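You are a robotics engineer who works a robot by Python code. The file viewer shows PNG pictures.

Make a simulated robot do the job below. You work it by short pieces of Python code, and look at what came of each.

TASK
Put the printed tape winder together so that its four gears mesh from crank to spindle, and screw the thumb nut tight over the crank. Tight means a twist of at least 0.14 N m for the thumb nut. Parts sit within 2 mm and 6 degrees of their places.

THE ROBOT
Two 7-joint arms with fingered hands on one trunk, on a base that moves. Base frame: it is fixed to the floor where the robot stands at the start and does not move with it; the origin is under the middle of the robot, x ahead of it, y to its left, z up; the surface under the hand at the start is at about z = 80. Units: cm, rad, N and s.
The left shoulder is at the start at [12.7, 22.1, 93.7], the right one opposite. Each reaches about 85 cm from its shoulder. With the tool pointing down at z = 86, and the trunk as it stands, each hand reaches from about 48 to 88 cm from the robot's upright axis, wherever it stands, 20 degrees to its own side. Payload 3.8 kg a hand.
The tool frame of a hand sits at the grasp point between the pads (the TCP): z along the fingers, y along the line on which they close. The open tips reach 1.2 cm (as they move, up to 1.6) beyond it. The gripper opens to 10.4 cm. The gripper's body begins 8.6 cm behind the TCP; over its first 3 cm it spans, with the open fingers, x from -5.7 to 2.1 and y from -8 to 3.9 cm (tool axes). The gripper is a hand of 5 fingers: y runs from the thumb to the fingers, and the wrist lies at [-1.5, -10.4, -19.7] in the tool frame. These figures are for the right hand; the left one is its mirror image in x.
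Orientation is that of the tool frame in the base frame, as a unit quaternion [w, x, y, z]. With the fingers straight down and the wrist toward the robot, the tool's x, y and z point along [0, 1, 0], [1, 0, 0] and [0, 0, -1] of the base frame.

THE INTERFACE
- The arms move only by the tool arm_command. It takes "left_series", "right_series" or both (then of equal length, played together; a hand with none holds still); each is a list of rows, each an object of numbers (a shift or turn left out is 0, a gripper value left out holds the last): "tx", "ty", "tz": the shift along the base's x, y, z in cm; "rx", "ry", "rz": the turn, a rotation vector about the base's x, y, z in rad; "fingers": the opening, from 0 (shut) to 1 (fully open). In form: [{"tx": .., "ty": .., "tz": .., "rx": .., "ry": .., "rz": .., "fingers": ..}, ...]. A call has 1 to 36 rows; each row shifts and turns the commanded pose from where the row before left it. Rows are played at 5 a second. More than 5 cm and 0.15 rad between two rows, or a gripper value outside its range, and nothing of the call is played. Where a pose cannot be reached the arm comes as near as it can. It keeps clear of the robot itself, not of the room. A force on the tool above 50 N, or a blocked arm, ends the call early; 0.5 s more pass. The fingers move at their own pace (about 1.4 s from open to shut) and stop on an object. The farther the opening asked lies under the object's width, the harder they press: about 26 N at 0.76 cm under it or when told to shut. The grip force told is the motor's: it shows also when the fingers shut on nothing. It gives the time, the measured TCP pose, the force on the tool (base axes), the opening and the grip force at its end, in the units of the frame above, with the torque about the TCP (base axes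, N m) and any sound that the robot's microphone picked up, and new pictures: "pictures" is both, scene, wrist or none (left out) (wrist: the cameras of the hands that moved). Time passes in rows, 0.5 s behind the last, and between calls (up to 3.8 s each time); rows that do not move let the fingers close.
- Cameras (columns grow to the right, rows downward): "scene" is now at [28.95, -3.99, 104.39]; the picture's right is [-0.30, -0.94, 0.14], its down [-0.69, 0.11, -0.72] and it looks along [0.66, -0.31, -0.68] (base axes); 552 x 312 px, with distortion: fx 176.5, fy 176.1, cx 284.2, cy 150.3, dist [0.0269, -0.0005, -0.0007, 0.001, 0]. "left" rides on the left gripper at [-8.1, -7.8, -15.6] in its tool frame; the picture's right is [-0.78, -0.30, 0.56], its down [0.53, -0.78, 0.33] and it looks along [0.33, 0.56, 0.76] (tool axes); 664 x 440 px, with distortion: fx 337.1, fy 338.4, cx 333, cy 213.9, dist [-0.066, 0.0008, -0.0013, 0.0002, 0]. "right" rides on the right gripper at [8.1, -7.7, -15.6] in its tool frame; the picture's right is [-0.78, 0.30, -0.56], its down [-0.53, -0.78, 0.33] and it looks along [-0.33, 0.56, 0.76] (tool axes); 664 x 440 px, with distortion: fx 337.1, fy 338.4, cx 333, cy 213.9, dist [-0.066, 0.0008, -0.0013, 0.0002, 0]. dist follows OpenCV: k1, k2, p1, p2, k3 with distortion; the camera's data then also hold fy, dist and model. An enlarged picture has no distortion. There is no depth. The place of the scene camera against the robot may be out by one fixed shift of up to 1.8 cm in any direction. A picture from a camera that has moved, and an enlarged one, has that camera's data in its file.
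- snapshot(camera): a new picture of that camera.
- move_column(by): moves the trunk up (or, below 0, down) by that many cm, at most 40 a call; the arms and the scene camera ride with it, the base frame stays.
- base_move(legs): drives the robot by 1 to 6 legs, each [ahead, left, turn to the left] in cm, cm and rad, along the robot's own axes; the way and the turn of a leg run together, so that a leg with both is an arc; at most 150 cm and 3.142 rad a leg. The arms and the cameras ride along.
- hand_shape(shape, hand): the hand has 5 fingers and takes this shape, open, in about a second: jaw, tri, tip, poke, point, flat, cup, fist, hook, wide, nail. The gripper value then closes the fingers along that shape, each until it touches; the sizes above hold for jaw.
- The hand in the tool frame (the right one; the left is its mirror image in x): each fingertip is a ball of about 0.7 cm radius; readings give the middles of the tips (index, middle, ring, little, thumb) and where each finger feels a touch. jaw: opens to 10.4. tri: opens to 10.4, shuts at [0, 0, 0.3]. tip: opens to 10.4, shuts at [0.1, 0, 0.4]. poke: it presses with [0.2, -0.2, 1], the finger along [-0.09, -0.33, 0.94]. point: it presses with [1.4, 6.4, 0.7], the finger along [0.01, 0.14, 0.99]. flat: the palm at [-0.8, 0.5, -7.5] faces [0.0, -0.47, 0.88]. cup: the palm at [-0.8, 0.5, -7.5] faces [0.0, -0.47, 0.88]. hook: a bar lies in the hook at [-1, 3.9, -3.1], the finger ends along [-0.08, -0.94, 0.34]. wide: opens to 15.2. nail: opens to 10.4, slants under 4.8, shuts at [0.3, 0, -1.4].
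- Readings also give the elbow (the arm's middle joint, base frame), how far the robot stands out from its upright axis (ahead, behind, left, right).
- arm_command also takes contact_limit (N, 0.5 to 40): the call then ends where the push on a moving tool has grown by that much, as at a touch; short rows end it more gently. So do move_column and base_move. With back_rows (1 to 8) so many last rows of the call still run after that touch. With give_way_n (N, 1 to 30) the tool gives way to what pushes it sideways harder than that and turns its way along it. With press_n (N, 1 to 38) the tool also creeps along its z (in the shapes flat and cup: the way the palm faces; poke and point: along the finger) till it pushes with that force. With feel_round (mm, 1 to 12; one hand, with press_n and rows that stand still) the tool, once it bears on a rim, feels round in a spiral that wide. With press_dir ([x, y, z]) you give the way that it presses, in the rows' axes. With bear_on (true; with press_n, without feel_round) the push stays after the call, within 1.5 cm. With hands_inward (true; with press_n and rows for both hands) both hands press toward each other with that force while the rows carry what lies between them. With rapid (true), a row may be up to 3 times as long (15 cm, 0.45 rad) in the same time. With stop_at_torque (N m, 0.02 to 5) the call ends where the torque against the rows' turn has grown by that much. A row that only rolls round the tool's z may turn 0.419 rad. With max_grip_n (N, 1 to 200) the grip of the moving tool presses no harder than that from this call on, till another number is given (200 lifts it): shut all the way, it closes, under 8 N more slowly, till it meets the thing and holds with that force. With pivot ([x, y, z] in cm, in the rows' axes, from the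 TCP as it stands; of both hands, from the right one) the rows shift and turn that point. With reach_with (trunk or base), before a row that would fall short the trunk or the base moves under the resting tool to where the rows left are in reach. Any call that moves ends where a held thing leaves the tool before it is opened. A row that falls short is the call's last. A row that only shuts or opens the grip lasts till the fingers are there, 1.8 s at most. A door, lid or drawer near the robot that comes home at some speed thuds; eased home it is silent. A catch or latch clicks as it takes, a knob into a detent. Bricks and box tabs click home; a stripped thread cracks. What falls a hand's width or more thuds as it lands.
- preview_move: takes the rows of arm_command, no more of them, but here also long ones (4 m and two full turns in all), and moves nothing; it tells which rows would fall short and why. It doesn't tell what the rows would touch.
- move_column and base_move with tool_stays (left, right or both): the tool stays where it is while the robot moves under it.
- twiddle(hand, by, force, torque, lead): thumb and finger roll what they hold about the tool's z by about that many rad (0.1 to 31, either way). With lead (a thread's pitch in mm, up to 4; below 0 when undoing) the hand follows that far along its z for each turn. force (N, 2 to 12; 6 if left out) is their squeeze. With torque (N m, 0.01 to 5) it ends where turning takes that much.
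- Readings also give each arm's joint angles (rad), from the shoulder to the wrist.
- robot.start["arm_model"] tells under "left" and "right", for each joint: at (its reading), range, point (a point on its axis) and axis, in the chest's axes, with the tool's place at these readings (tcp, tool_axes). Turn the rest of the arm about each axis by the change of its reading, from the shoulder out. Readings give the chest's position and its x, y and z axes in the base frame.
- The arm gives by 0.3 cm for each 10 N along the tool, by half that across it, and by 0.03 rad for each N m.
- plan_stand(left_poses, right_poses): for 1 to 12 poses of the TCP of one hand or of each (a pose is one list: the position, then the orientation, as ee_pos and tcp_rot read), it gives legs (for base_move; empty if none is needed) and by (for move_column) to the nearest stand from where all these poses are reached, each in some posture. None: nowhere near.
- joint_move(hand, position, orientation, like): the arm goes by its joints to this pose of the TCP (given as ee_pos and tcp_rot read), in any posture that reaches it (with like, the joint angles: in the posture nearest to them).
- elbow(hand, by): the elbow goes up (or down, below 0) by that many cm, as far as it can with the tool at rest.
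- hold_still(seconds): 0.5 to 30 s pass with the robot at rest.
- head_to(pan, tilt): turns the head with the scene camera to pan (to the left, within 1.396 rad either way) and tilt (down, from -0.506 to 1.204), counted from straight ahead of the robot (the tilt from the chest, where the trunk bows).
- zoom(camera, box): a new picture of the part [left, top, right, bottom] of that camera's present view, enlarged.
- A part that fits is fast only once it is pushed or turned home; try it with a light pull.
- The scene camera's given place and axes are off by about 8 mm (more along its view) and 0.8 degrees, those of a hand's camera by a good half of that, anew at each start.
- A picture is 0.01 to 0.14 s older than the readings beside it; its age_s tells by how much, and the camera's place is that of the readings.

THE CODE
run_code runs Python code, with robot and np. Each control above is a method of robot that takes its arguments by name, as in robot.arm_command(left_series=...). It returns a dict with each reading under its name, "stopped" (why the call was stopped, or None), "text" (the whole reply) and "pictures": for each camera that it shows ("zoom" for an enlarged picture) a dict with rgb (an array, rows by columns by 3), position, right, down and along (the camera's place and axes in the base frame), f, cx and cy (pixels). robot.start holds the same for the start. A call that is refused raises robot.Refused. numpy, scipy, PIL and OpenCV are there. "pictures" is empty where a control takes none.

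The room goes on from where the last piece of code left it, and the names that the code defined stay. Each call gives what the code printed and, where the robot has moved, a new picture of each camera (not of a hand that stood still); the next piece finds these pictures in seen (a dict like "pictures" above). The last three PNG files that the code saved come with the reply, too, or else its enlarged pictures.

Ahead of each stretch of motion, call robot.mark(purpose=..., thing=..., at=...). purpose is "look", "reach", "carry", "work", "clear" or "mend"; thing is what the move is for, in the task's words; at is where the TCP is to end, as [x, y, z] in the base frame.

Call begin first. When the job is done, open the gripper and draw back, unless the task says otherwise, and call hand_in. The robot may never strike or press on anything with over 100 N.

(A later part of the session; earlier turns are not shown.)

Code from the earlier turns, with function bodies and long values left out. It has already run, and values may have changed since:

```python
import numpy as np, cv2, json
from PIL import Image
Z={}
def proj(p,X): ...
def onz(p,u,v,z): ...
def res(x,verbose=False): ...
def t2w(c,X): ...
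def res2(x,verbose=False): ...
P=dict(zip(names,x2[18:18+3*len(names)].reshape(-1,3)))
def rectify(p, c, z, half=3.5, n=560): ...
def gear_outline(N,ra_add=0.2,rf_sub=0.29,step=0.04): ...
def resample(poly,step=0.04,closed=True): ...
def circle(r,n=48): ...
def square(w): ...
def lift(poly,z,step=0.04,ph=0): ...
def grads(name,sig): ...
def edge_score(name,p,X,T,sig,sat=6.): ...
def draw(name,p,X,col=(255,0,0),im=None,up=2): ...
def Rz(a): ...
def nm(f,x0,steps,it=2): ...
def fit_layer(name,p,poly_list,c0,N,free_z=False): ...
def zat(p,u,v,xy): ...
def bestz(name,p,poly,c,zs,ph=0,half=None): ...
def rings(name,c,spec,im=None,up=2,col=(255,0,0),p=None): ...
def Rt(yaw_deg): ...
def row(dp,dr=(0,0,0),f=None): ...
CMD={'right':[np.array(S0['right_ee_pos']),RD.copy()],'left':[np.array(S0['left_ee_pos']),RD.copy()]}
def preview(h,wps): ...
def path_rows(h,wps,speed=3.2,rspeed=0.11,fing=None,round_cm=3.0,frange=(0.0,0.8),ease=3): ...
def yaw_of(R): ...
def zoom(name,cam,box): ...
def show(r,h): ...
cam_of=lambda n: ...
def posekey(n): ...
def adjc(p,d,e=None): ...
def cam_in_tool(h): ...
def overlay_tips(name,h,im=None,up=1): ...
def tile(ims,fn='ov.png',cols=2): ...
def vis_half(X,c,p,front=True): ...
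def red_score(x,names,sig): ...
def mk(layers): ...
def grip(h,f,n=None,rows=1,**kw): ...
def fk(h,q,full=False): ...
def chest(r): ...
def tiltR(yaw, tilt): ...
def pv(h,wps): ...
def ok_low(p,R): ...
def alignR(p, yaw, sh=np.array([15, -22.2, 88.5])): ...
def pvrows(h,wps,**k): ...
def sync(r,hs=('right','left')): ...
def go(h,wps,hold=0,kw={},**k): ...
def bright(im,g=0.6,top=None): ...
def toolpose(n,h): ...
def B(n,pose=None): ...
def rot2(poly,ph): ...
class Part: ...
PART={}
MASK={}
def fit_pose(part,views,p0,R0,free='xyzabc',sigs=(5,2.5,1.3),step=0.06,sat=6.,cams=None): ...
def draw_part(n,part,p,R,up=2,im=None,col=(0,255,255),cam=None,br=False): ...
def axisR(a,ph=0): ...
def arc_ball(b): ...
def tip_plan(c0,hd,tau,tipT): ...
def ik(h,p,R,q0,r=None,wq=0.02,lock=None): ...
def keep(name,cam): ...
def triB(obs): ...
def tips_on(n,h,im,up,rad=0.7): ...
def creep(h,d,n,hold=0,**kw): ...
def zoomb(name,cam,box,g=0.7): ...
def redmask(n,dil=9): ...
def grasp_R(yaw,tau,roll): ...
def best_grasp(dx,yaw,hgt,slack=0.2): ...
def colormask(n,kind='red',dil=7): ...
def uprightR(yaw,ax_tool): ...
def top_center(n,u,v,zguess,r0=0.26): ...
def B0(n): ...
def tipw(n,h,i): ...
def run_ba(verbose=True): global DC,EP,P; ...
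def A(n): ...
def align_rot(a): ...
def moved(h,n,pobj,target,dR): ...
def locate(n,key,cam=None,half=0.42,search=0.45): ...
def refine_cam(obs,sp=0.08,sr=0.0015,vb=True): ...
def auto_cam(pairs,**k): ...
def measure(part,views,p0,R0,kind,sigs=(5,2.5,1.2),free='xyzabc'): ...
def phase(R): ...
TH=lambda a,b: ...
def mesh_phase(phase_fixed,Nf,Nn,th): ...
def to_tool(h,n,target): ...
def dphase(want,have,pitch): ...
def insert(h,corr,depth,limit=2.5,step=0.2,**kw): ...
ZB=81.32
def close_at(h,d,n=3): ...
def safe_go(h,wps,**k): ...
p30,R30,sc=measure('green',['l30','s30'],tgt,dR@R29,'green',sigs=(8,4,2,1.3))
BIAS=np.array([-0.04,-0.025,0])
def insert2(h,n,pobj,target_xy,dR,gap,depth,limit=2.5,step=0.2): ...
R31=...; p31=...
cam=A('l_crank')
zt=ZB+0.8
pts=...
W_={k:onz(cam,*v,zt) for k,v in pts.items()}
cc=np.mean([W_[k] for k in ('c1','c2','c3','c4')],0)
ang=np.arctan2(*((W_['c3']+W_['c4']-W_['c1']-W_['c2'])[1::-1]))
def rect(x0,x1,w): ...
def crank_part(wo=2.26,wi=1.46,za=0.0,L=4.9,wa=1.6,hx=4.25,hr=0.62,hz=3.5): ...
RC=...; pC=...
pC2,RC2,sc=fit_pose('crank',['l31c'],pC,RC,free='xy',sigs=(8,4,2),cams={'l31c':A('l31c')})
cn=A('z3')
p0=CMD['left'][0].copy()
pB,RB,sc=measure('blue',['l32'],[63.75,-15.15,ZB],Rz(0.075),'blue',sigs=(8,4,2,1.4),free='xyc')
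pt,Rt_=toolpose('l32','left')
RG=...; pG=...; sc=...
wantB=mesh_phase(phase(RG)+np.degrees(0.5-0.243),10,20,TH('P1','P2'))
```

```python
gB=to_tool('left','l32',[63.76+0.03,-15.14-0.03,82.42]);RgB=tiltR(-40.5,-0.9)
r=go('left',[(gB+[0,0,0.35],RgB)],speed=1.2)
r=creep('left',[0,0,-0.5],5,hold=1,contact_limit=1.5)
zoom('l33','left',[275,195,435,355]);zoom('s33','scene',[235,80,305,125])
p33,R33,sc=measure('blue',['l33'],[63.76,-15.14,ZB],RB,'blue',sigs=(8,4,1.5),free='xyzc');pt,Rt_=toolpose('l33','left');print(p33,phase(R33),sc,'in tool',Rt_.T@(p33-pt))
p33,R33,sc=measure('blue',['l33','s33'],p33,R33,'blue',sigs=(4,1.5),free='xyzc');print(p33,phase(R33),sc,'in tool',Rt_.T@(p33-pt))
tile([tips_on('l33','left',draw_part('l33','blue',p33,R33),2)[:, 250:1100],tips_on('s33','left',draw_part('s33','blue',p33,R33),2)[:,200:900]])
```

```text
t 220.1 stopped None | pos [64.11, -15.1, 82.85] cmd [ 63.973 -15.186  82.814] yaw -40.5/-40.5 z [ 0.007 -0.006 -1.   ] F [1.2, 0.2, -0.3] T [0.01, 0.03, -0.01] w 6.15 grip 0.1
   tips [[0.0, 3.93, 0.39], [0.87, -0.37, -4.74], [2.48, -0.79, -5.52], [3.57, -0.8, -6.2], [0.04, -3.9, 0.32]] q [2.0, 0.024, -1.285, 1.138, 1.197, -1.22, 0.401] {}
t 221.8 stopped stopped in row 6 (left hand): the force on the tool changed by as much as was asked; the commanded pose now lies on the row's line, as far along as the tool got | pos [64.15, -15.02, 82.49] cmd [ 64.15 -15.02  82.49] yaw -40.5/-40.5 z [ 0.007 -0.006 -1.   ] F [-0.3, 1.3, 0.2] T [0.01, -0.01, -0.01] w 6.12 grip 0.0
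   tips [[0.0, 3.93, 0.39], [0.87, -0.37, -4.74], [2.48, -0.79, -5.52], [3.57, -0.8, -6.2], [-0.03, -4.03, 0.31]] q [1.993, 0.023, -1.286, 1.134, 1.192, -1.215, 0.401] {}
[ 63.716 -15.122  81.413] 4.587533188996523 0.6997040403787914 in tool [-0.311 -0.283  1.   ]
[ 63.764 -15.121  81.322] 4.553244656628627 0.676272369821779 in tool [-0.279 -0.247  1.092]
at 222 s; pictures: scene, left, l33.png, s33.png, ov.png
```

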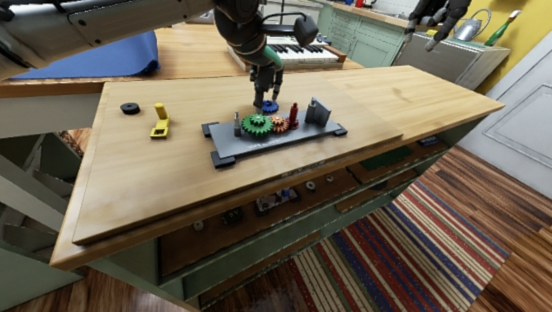

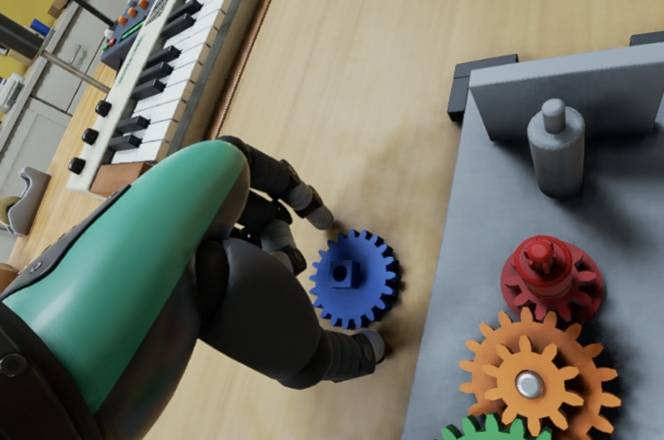

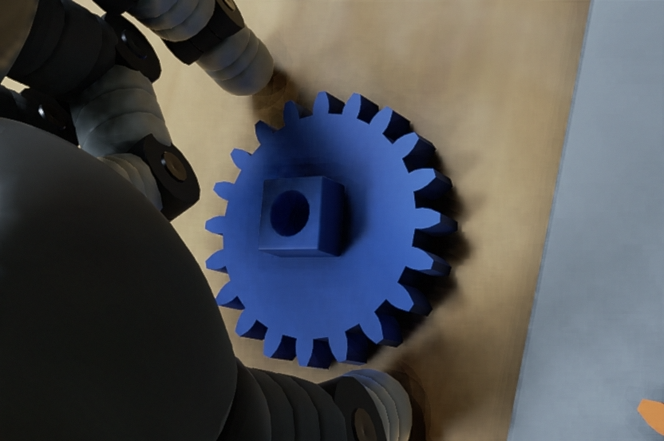

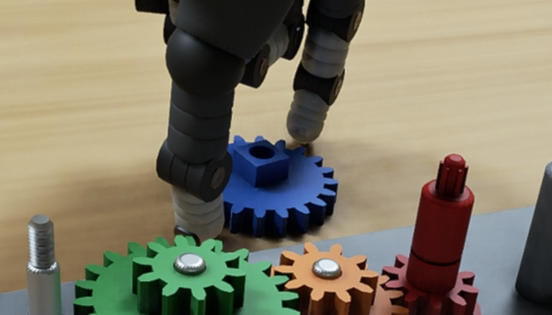

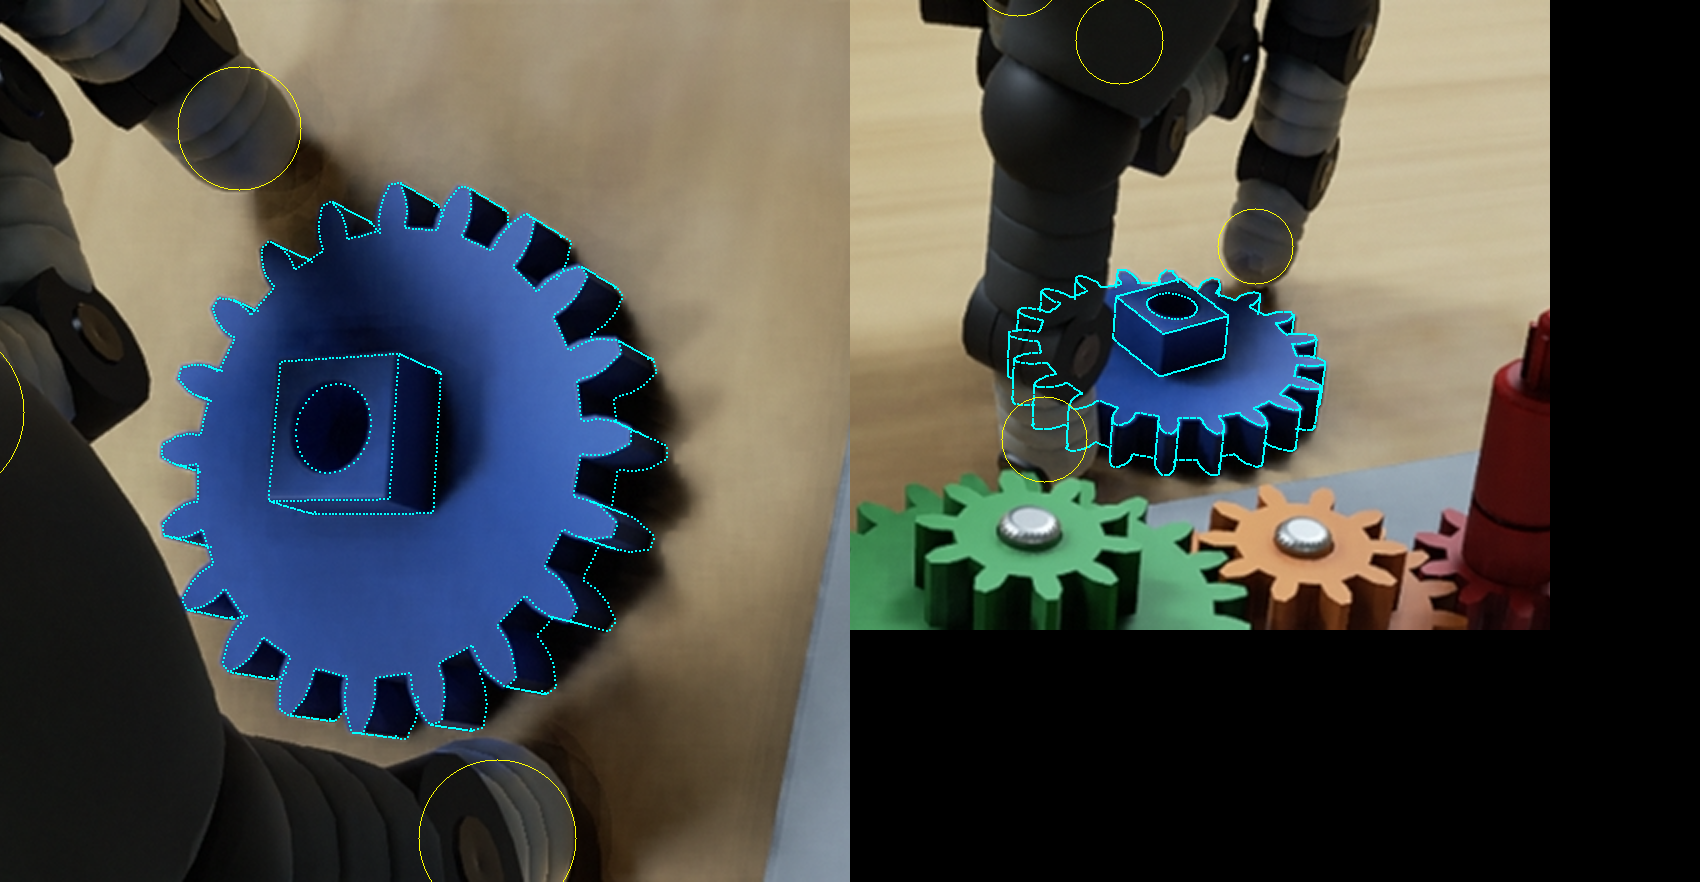

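```python
d=Rt_@np.array([-0.28,-0.22,0]);d[2]=0.0
r=creep('left',d,2,hold=1)
zoom('l34','left',[275,195,435,355])
p34,R34,sc=measure('blue',['l34'],[63.76,-15.12,ZB+0.04],R33,'blue',sigs=(8,4,1.5),free='xyc');pt,Rt_=toolpose('l34','left');e34=Rt_.T@(p34-pt);print(p34,phase(R34),sc,'in tool',e34)
print(Rt_.T@(measure('blue',['l34'],p34,R34,'blue',sigs=(2,1.5),free='xyzc')[0]-pt))
```

```text
t 222.8 stopped None | pos [63.54, -15.17, 82.46] cmd [ 63.801 -15.09   82.49 ] yaw -40.5/-40.5 z [ 0.007 -0.006 -1.   ] F [-0.1, 0.3, -0.6] T [-0.01, 0.01, -0.02] w 6.12 grip 0.1
   tips [[0.0, 3.93, 0.39], [0.87, -0.37, -4.74], [2.48, -0.79, -5.52], [3.57, -0.8, -6.2], [-0.03, -4.03, 0.31]] q [1.991, 0.03, -1.288, 1.161, 1.187, -1.22, 0.419] {}
[ 63.676 -15.16   81.36 ] 4.565735028242609 0.673658760164726 in tool [0.041 0.053 1.064]
[0.009 0.023 0.996]
at 223 s; pictures: scene, left, l34.png
```

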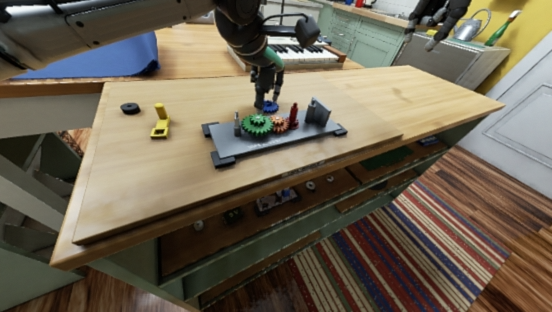

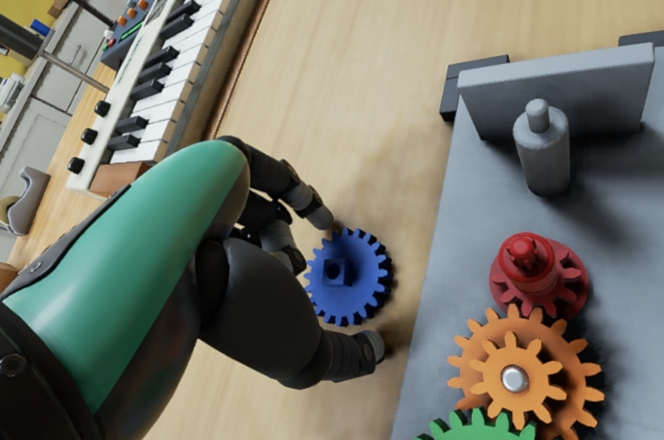

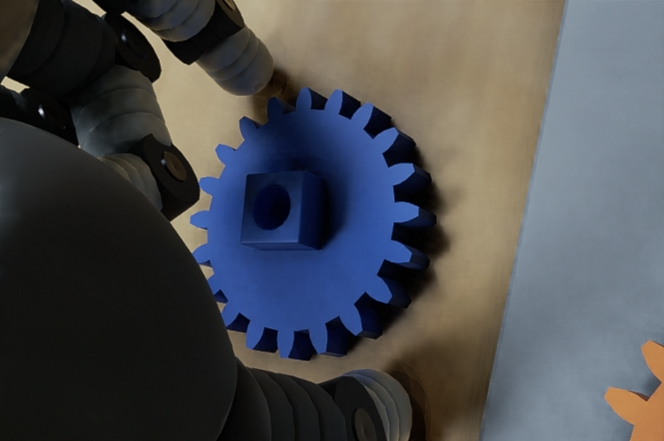

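```python
r=close_at('left',[0,0,-0.02])
zoom('l35','left',[275,195,435,355])
p35,R35,sc=measure('blue',['l35'],p34,R34,'blue',sigs=(6,3,1.5));pt,Rt_=toolpose('l35','left');print(p35,phase(R35),R35[:,2],sc,'in tool',Rt_.T@(p35-pt))
robot.mark(purpose='carry',thing='blue gear',at=[52.79,-6.84,85.85])
r=go('left',[(CMD['left'][0]+[0,0,1.6],None)],speed=0.8)
zoom('l36','left',[275,195,435,355]);zoom('s36','scene',[235,75,305,125])
p36,R36,sc=measure('blue',['l36'],p35+[0,0,1.6],R35,'blue',sigs=(8,4,1.5));pt,Rt_=toolpose('l36','left');print(p36,phase(R36),R36[:,2],sc,'in tool',Rt_.T@(p36-pt))
tile([tips_on('l36','left',draw_part('l36','blue',p36,R36),2)[:, 250:1100],tips_on('s36','left',draw_part('s36','blue',p36,R36),2)[:,200:900]])
```

```text
t 224.4 stopped None | pos [63.54, -15.17, 82.51] cmd [ 63.801 -15.09   82.47 ] yaw -40.5/-40.5 z [ 0.01  -0.007 -1.   ] F [0.1, 0.6, 0.9] T [0.01, 0.05, -0.03] w 4.75 grip 3.0
   tips [[0.05, 2.94, 0.4], [0.9, -0.4, -5.19], [2.5, -0.69, -6.02], [3.56, -0.78, -6.51], [-0.02, -3.28, 0.33]] q [1.991, 0.03, -1.286, 1.159, 1.187, -1.22, 0.417] {'left_mean force': [-0.34, 0.16, 1.04], 'left_touch': [[-0.1, 2.57, 0.57], None, None, None, [-0.09, -2.86, 0.45]], 'right_mean force': [0.24, 0.44, -0.36]}
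[ 63.468 -15.102  81.421] 4.131006984810472 [ 0.002 -0.002  1.   ] 0.6525721882739758 in tool [-0.046 -0.142  1.047]
t 225.6 stopped None | pos [63.82, -15.24, 84.05] cmd [ 63.801 -15.09   84.07 ] yaw -40.5/-40.5 z [ 0.007 -0.006 -1.   ] F [-0.3, 0.6, 0.7] T [0.01, 0.0, 0.01] w 4.74 grip 3.0
   tips [[-0.13, 2.94, 0.45], [0.91, -0.34, -5.31], [2.57, -0.59, -5.96], [3.55, -0.68, -6.57], [-0.02, -3.28, 0.33]] q [2.014, 0.014, -1.267, 1.131, 1.201, -1.241, 0.401] {'left_touch': [[-0.06, 2.59, 0.58], None, None, None, [-0.12, -2.71, 0.52]]}
[ 63.69  -15.263  82.958] 3.905700020150334 [ 0.013 -0.017  1.   ] 0.7156906836830363 in tool [-0.054 -0.131  1.049]
at 226 s; pictures: scene, left, l36.png, s36.png, ov.png
```

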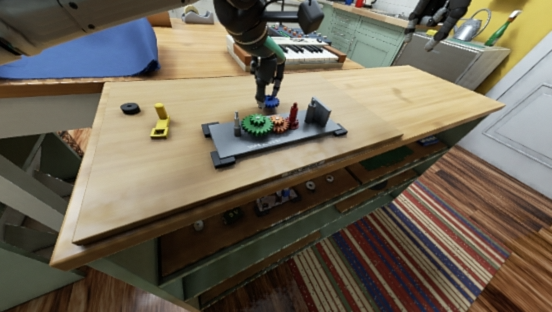

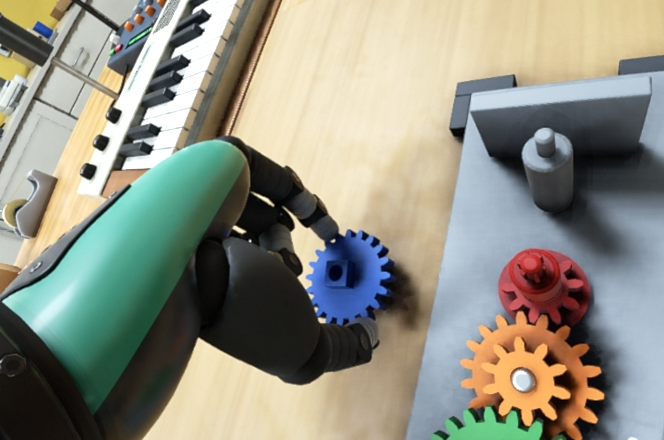

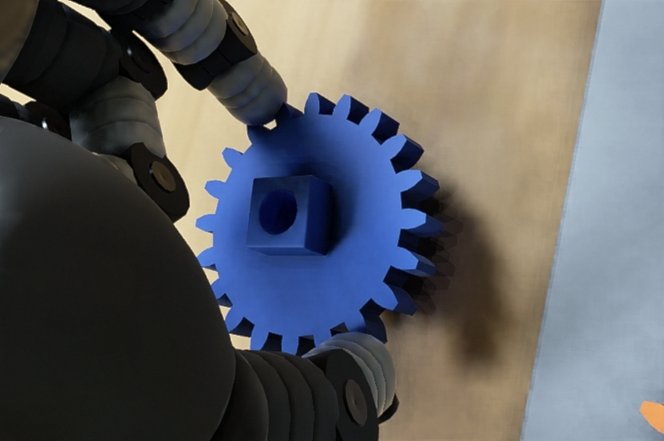

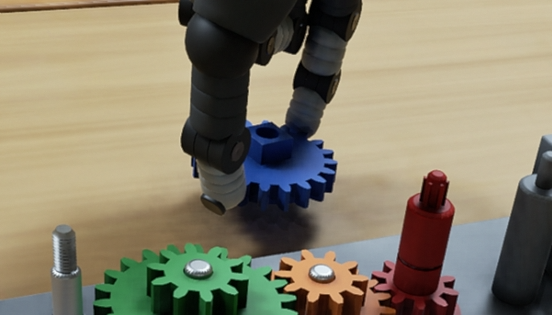

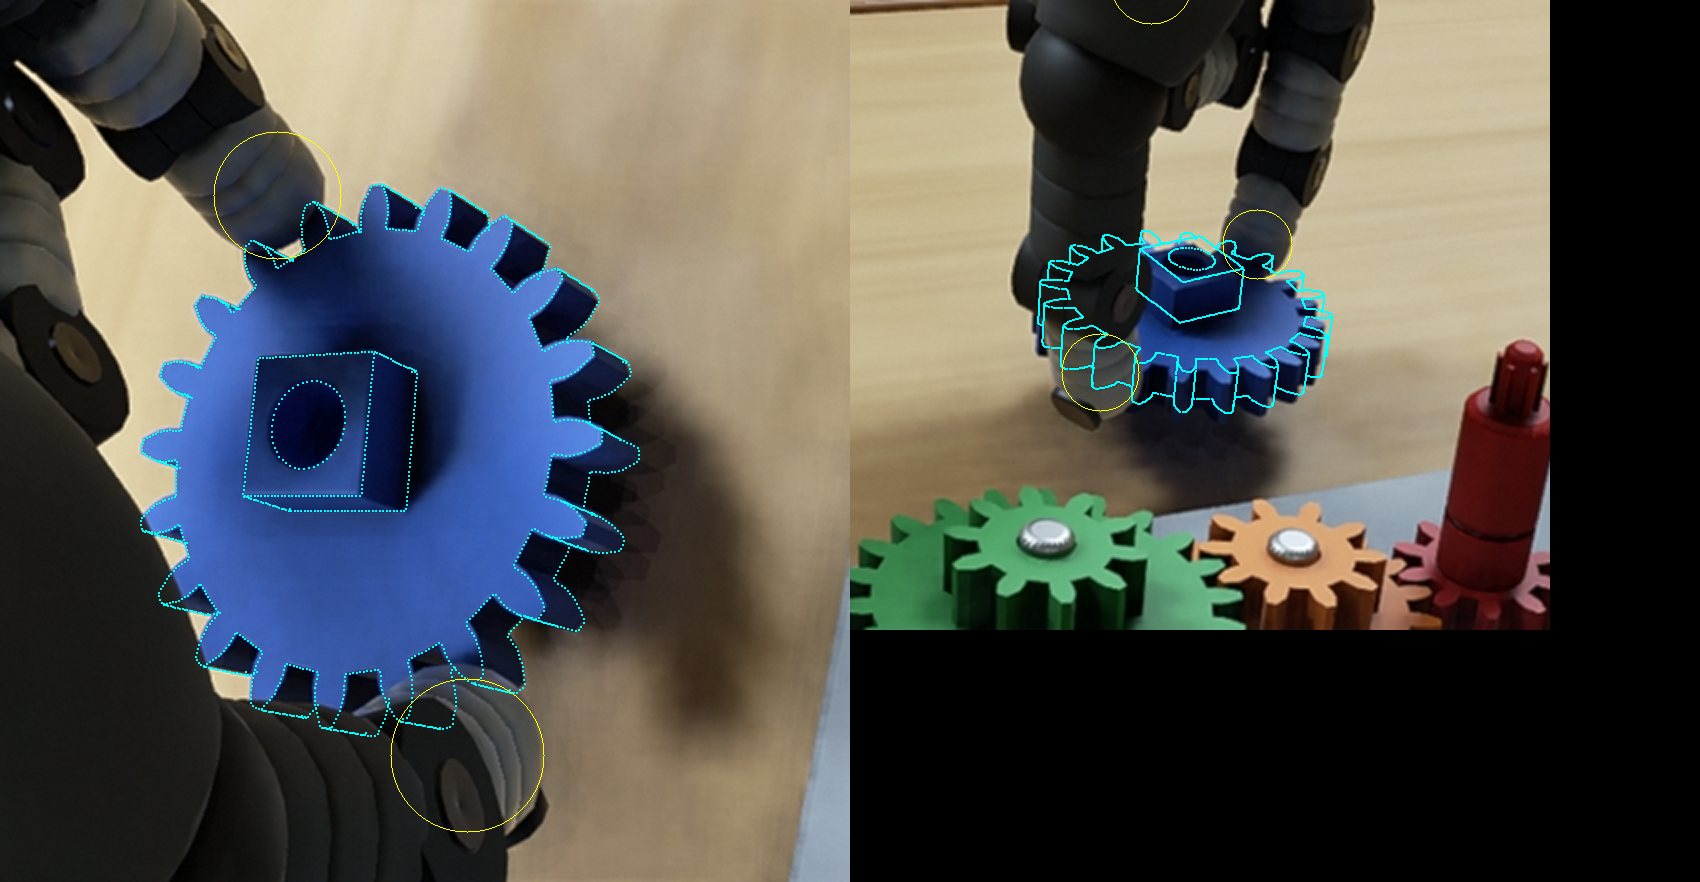

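```python
turnB=(wantB-phase(R36))%18+18;print(turnB)
dR=Rz(np.radians(turnB))@align_rot(R36[:,2]);tgt=P['P1']+[0,0,0.5]
ph_,Rh=moved('left','l36',p36,tgt,dR);p0=CMD['left'][0]
r=safe_go('left',[([62.5,-14.2,90.2],Rt(-38)),([ph_[0]+0.5,ph_[1]-0.3,90.8],Rh),(ph_,Rh)],round_cm=3,speed=2.6)
zoom('l37','left',[275,190,475,355]);zoom('s37','scene',[205,85,325,150]);zoom('l37q','left',[380,20,600,230])
im=cv2.resize(Z['l37q']['rgb'],None,fx=2,fy=2,interpolation=cv2.INTER_CUBIC)
for k in ('pin','K','L','P2','P3'):
    uv=proj(B('l37q'),P[k])[0];print(k,uv,end=' ');cv2.drawMarker(im,(int(uv[0]*2+.5),int(uv[1]*2+.5)),(255,0,0),0,9,1)
Image.fromarray(im).save('ov.png');print(proj(B('l37'),np.array([P['P2'],P['P3']])),proj(B('s37'),np.array([P['P2'],P['P3']])))
```

```text
30.163204019762205
t 228.1 stopped None | pos [52.93, -6.71, 89.36] cmd [52.886 -6.59  89.281] yaw -10.5/-10.3 z [ 0.033 -0.012 -0.999] F [0.4, -0.2, 0.3] T [0.01, 0.01, 0.02] w 4.74 grip 3.0
   tips [[-0.13, 2.94, 0.45], [0.91, -0.34, -5.31], [2.57, -0.59, -5.96], [3.55, -0.68, -6.57], [-0.02, -3.28, 0.33]] q [2.135, 0.295, -1.264, 1.801, 1.114, -1.682, 1.234] {'left_touch': [[-0.07, 2.54, 0.56], None, None, None, [-0.12, -2.79, 0.55]]}
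pin [422.753  91.22 ] K [598.458  80.711] L [619.201  55.786] P2 [161.834 456.328] P3 [257.609 364.49 ] [[428.885 128.697]
 [556.507   6.32 ]] [[241.006 155.133]
 [331.165 158.684]]
at 228 s; pictures: scene, left, s37.png, l37q.png, ov.png
```

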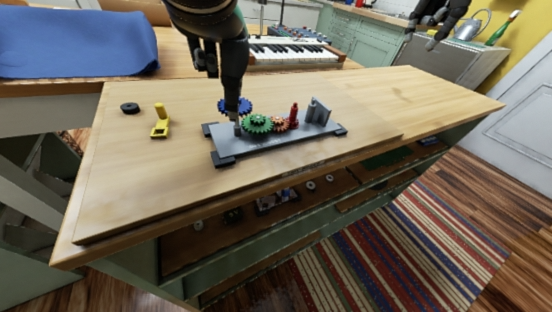

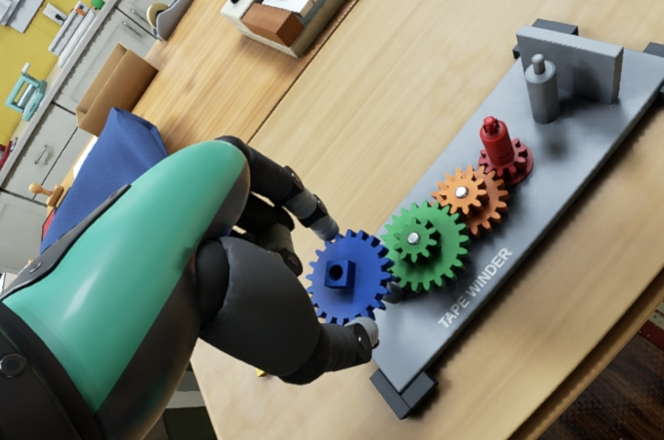

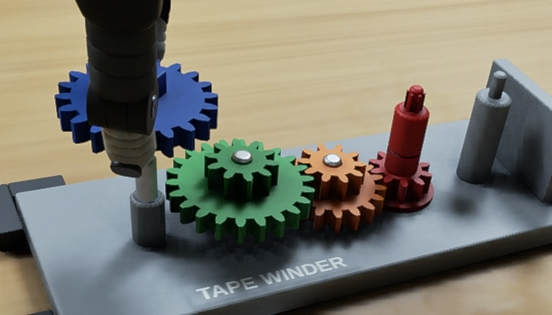

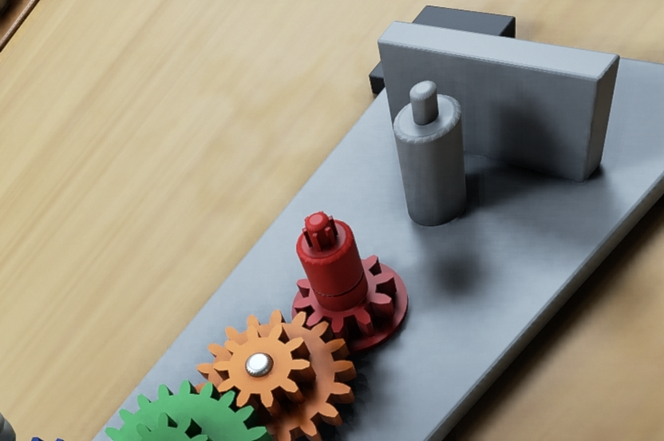

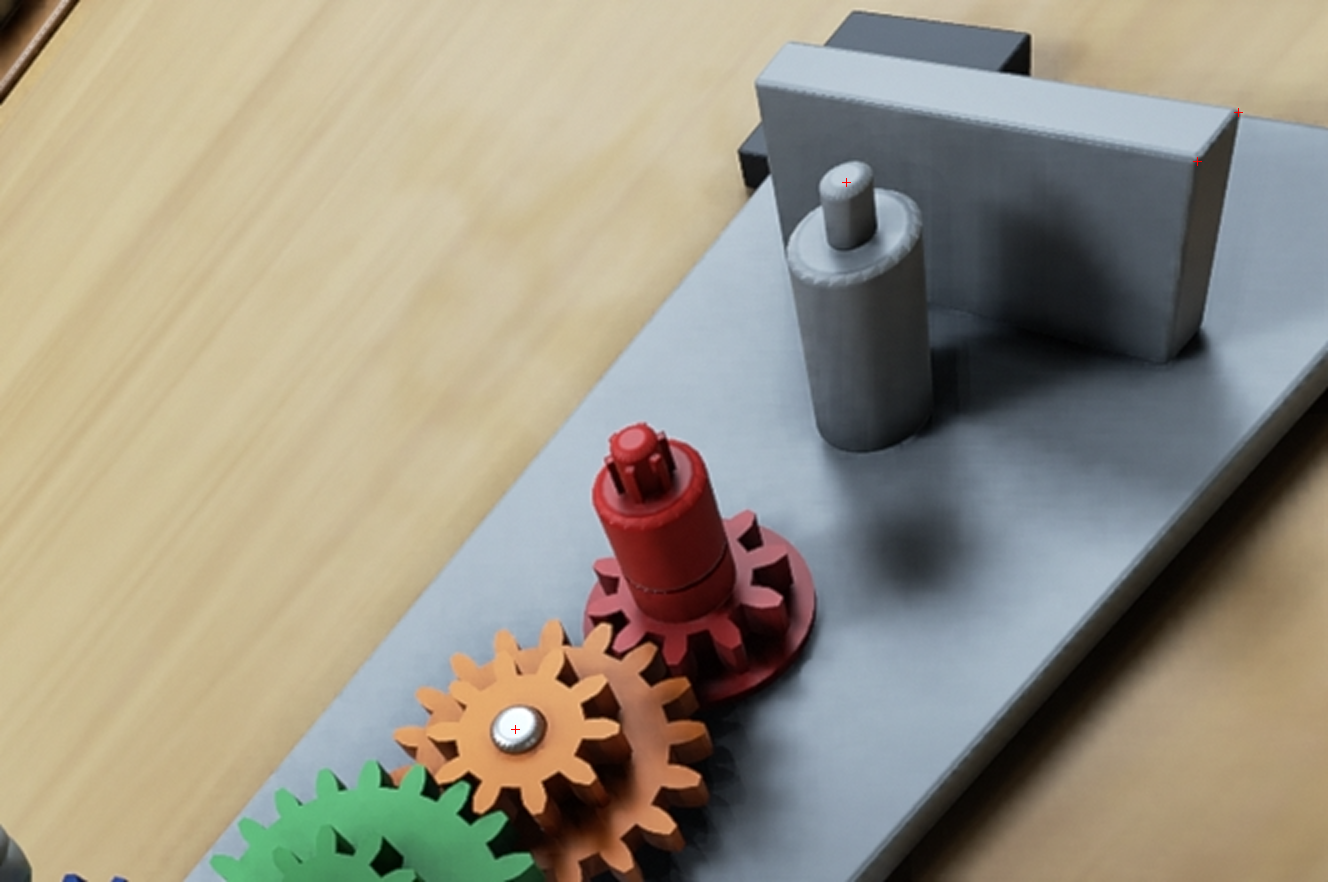

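```python
def cam_by_part(n,part,pk,Rk,kind,ztop=1.8,sigs=(6,3,1.4)):
    MASK[n]=colormask(n,kind,dil=5 if n[0]=='s' else 7);cam=B(n)
    p,R,sc=fit_pose(part,[n],pk,Rk,free='xyc',sigs=sigs,cams={n:cam});print('  ref',n,p-pk,round(phase(R),2),round(sc,2))
    refine_cam([(n,pk+[0,0,ztop],*proj(cam,p+[0,0,ztop])[0])],sp=0.15);return R
pGk=np.r_[P['P2'][:2],83.84]
for n in ('l37','s37'): Rg2=cam_by_part(n,'green',pGk,RG,'green')
p37,R37,sc=measure('blue',['l37','s37'],tgt,dR@R36,'blue',sigs=(8,4,2,1.3));print(p37-P['P1'],phase(R37)%18,R37[:,2],sc)
print('left only',measure('blue',['l37'],p37,R37,'blue',sigs=(2,1.3))[0]-P['P1'])
# check: where does post 1's shoulder appear in the scene picture
im=draw_part('s37','blue',p37,R37,cam=A('s37'),up=3)
X=np.vstack([lift(circle(rr),z,0.08)[0]+[*P['P1'][:2],0] for rr,z in ((.65,84.65),(.65,82.57),(.4,84.8))]);im=draw('s37',A('s37'),X,(255,0,0),im,3)
tile([draw_part('l37','blue',p37,R37,cam=A('l37'))[100:850,150:950],im[100:900,100:900]])
```

```text
ref l37 [ 0.086 -0.026  0.   ] 21.25 0.71
  cam l37 [-0.066  0.028 -0.029] [0.003 0.008 0.002] res [0.  0.1]
  ref s37 [ 0.015 -0.037  0.   ] 21.37 0.71
  cam s37 [-0.     0.028 -0.009] [0.003 0.001 0.004] res [-0.  0.]
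[-0.025  0.133  0.502] 15.958882423126667 [-0.011 -0.009  1.   ] 0.7663075668137418
left only [-0.057  0.114  0.554]
at 228 s; pictures: ov.png
```

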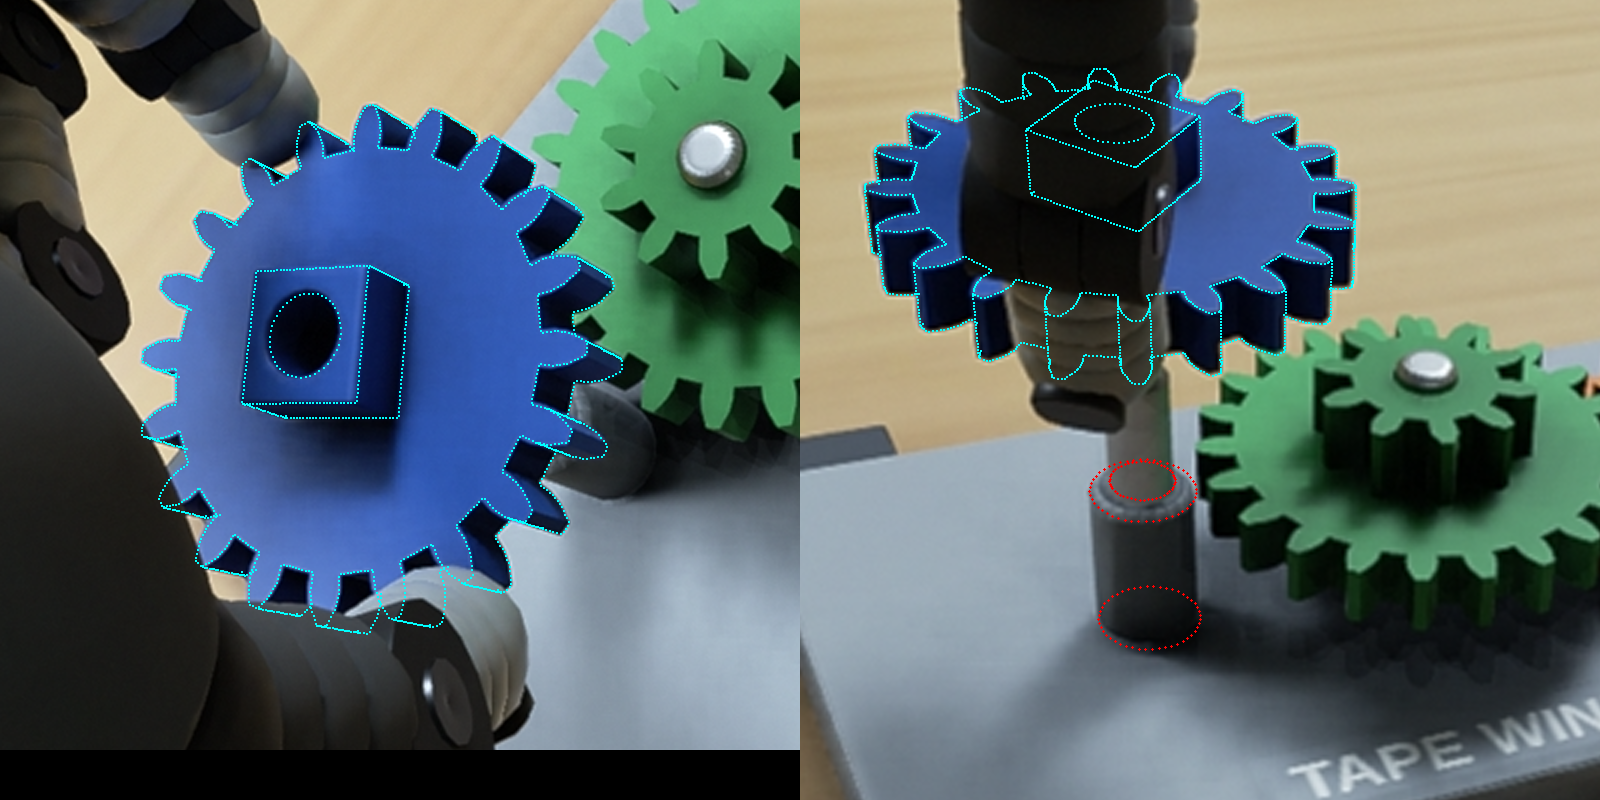

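```python
r=insert2('left','l37',p37,P['P1'],align_rot(R37[:,2]),0.5,3.42,limit=2.2,step=0.22)
zoom('l38','left',[275,170,475,355]);zoom('s38','scene',[205,90,325,155])
for n in ('l38','s38'): Rg2=cam_by_part(n,'green',pGk,RG,'green')
dz=toolpose('l38','left')[0][2]-toolpose('l37','left')[0][2]
p38,R38,sc=measure('blue',['l38','s38'],np.r_[P['P1'][:2],p37[2]+dz],Rz(np.radians(phase(R37))),'blue',sigs=(8,4,2,1.3));print(p38,p38-P['P1'],phase(R38),R38[:,2],sc)
tile([draw_part('l38','blue',p38,R38,cam=A('l38'))[100:850,150:950],draw_part('s38','blue',p38,R38,cam=A('s38'),up=3)[100:900,100:900]])
```

```text
t 232.1 stopped None | pos [52.89, -6.74, 85.8] cmd [52.924 -6.712 85.86 ] yaw -10.4/-10.3 z [ 0.019 -0.02  -1.   ] F [-0.6, 0.7, 1.1] T [0.02, 0.04, 0.01] w 4.73 grip 3.2
   tips [[-0.13, 2.94, 0.45], [0.91, -0.34, -5.31], [2.57, -0.59, -5.96], [3.55, -0.68, -6.57], [0.02, -3.15, 0.33]] q [2.07, 0.314, -1.299, 1.841, 1.065, -1.648, 1.262] {'left_touch': [[-0.08, 2.58, 0.56], None, None, None, [0.01, -2.69, 0.51]]}
  ref l38 [-0.039 -0.021  0.   ] 21.52 0.69
  cam l38 [0.026 0.018 0.018] [ 0.002 -0.003  0.001] res [-0. -0.]
  ref s38 [-0.059  0.046  0.   ] 21.61 0.68
  cam s38 [ 0.012 -0.031  0.027] [-0.004 -0.005 -0.004] res [ 0.1 -0.1]
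[52.782 -6.799 84.719] [-0.012  0.041 -2.949] 33.96129691536525 [ 0.005 -0.001  1.   ] 0.6972048735218366
at 232 s; pictures: scene, left, l38.png, s38.png, ov.png
```

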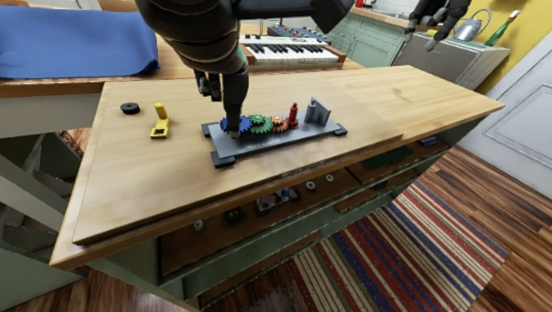

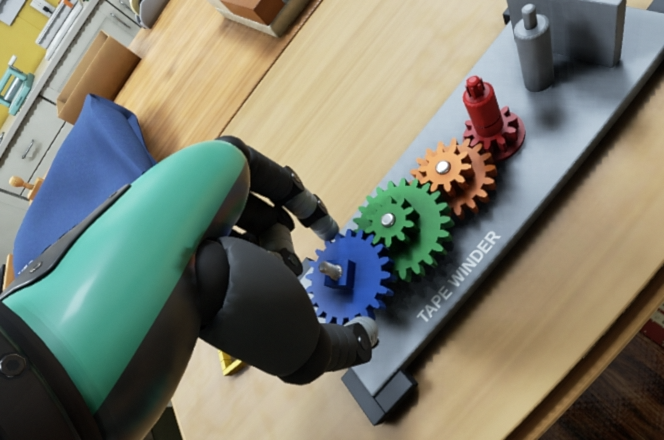

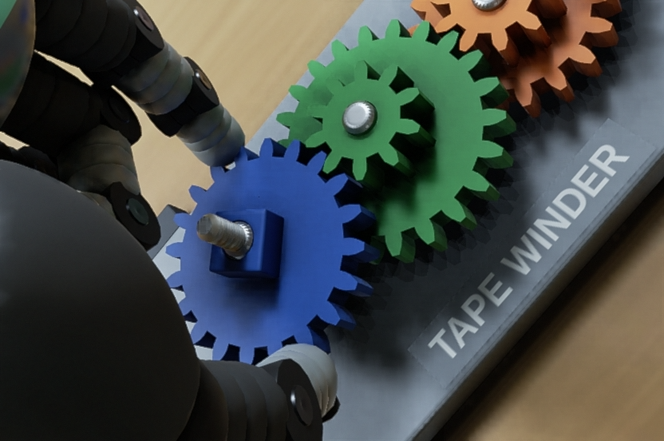

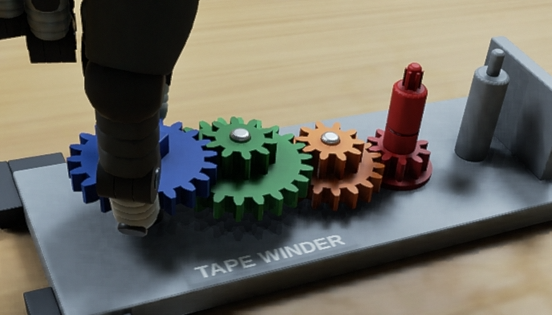

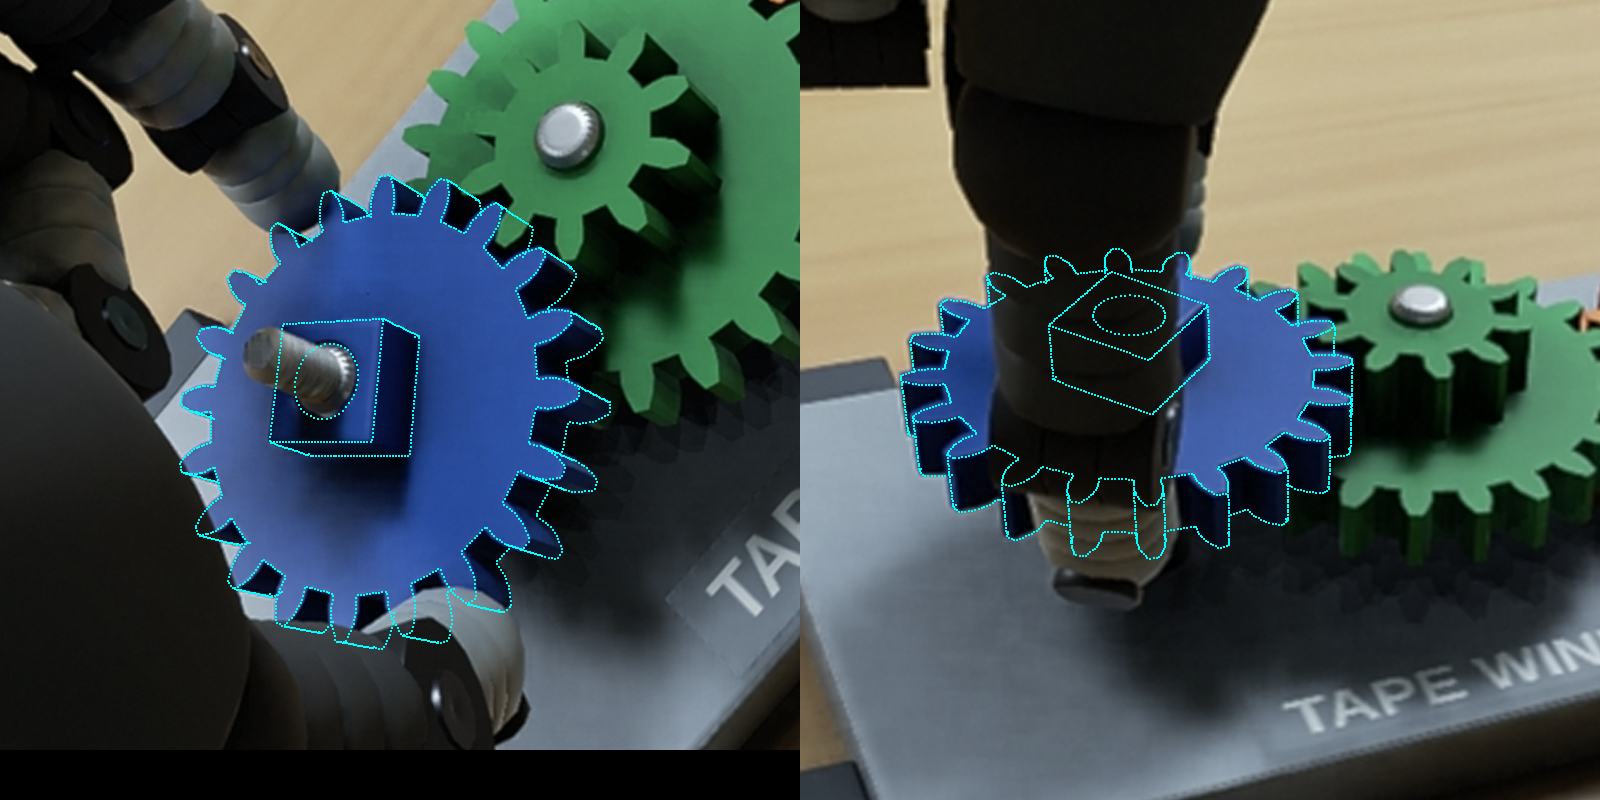

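```python
robot.mark(purpose='clear',thing='blue gear',at=[52.8,-6.8,90])
r=grip('left',0.61)
p0=CMD['left'][0].copy()
robot.mark(purpose='reach',thing='crank',at=[55.99,5.89,82.42])
r=safe_go('left',[(p0+[0,0,4.8],Rt(-12)),([55.6,4.5,90],Rt(-82)),([55.99,5.89,86.8],Rt(-91.6))],round_cm=2.2,speed=2.8,rspeed=0.13)
r=robot.hand_shape(shape='tri',hand='left');show(r,'left')
zoom('l39','left',[270,215,450,350]);zoom('s39','scene',[205,90,325,155]);zoom('s39c','scene',[120,80,210,150])
PART['crank']=crank_part(wo=2.28,wi=1.46,L=5.0,wa=1.6,hx=4.27,hr=0.7,hz=3.48)
pC,RC,sc=measure('crank',['l39'],[55.99,5.89,ZB],Rz(np.radians(-1.6)),'yellow',sigs=(8,4,2,1.4),free='xyc');pt,Rt_=toolpose('l39','left');print('crank',pC,phase(RC),sc,'tool',pt)
print('two views',measure('crank',['l39','s39c'],pC,RC,'yellow',sigs=(4,2,1.4),free='xyzc')[0])
Rg2=cam_by_part('s39','green',pGk,RG,'green')
pB,RB,sc=measure('blue',['s39'],np.r_[P['P1'][:2],84.72],Rz(np.radians(phase(R38))),'blue',sigs=(3,1.5,1.1),free='zc');print('blue',pB,phase(RB),sc)
Image.fromarray(tips_on('l39','left',draw_part('l39','crank',pC,RC),2)).save('ov.png')
```

```text
t 233.6 stopped None | pos [52.91, -6.74, 85.77] cmd [52.924 -6.712 85.86 ] yaw -10.4/-10.3 z [ 0.019 -0.02  -1.   ] F [0.1, -0.5, -0.1] T [0.02, 0.03, 0.01] w 6.45 grip 0.0
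   tips [[0.05, 3.9, 0.35], [0.86, -0.4, -4.8], [2.59, -0.57, -5.69], [3.69, -0.89, -6.21], [-0.06, -3.96, 0.28]] q [2.07, 0.314, -1.299, 1.841, 1.065, -1.648, 1.262] {'left_mean force': [-0.05, -0.07, 0.24], 'right_mean force': [-0.06, -0.23, 0.01]}
t 237.0 stopped None | pos [55.85, 5.76, 86.53] cmd [55.99  5.89 86.8 ] yaw -91.8/-91.6 z [-0.   -0.01 -1.  ] F [0.6, -0.3, 0.4] T [-0.01, -0.03, -0.05] w 6.45 grip 0.0
   tips [[0.05, 3.9, 0.35], [0.86, -0.42, -4.7], [2.52, -0.65, -5.56], [3.69, -0.89, -6.21], [-0.06, -3.96, 0.28]] q [1.826, 0.578, -0.953, 1.515, 1.805, -1.569, -0.648] {}
t 237.9 stopped None | pos [55.86, 5.75, 86.52] cmd [55.99  5.89 86.8 ] yaw -91.6/-91.6 z [ 0.002 -0.008 -1.   ] F [-0.8, -0.6, -0.3] T [0.01, 0.0, 0.03] w 9.58 grip 0.1
   tips [[-0.93, 5.75, 0.3], [0.86, 5.35, 0.42], [2.52, -0.65, -5.56], [3.69, -0.89, -6.21], [0.02, -5.9, 0.21]] q [1.827, 0.576, -0.953, 1.515, 1.803, -1.567, -0.644] {}
crank [55.982  5.828 81.32 ] -1.5785502017747537 0.7460392087493224 tool [55.851  5.786 86.624]
two views [55.953  5.855 81.39 ]
  ref s39 [-0.065  0.039  0.   ] 21.43 0.68
  cam s39 [ 0.014 -0.024  0.029] [-0.003 -0.006 -0.003] res [ 0.  -0.1]
blue [52.793 -6.84  84.716] 33.497940480050495 0.6733864694913092
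at 238 s; pictures: scene, left, s39.png, s39c.png, ov.png
```

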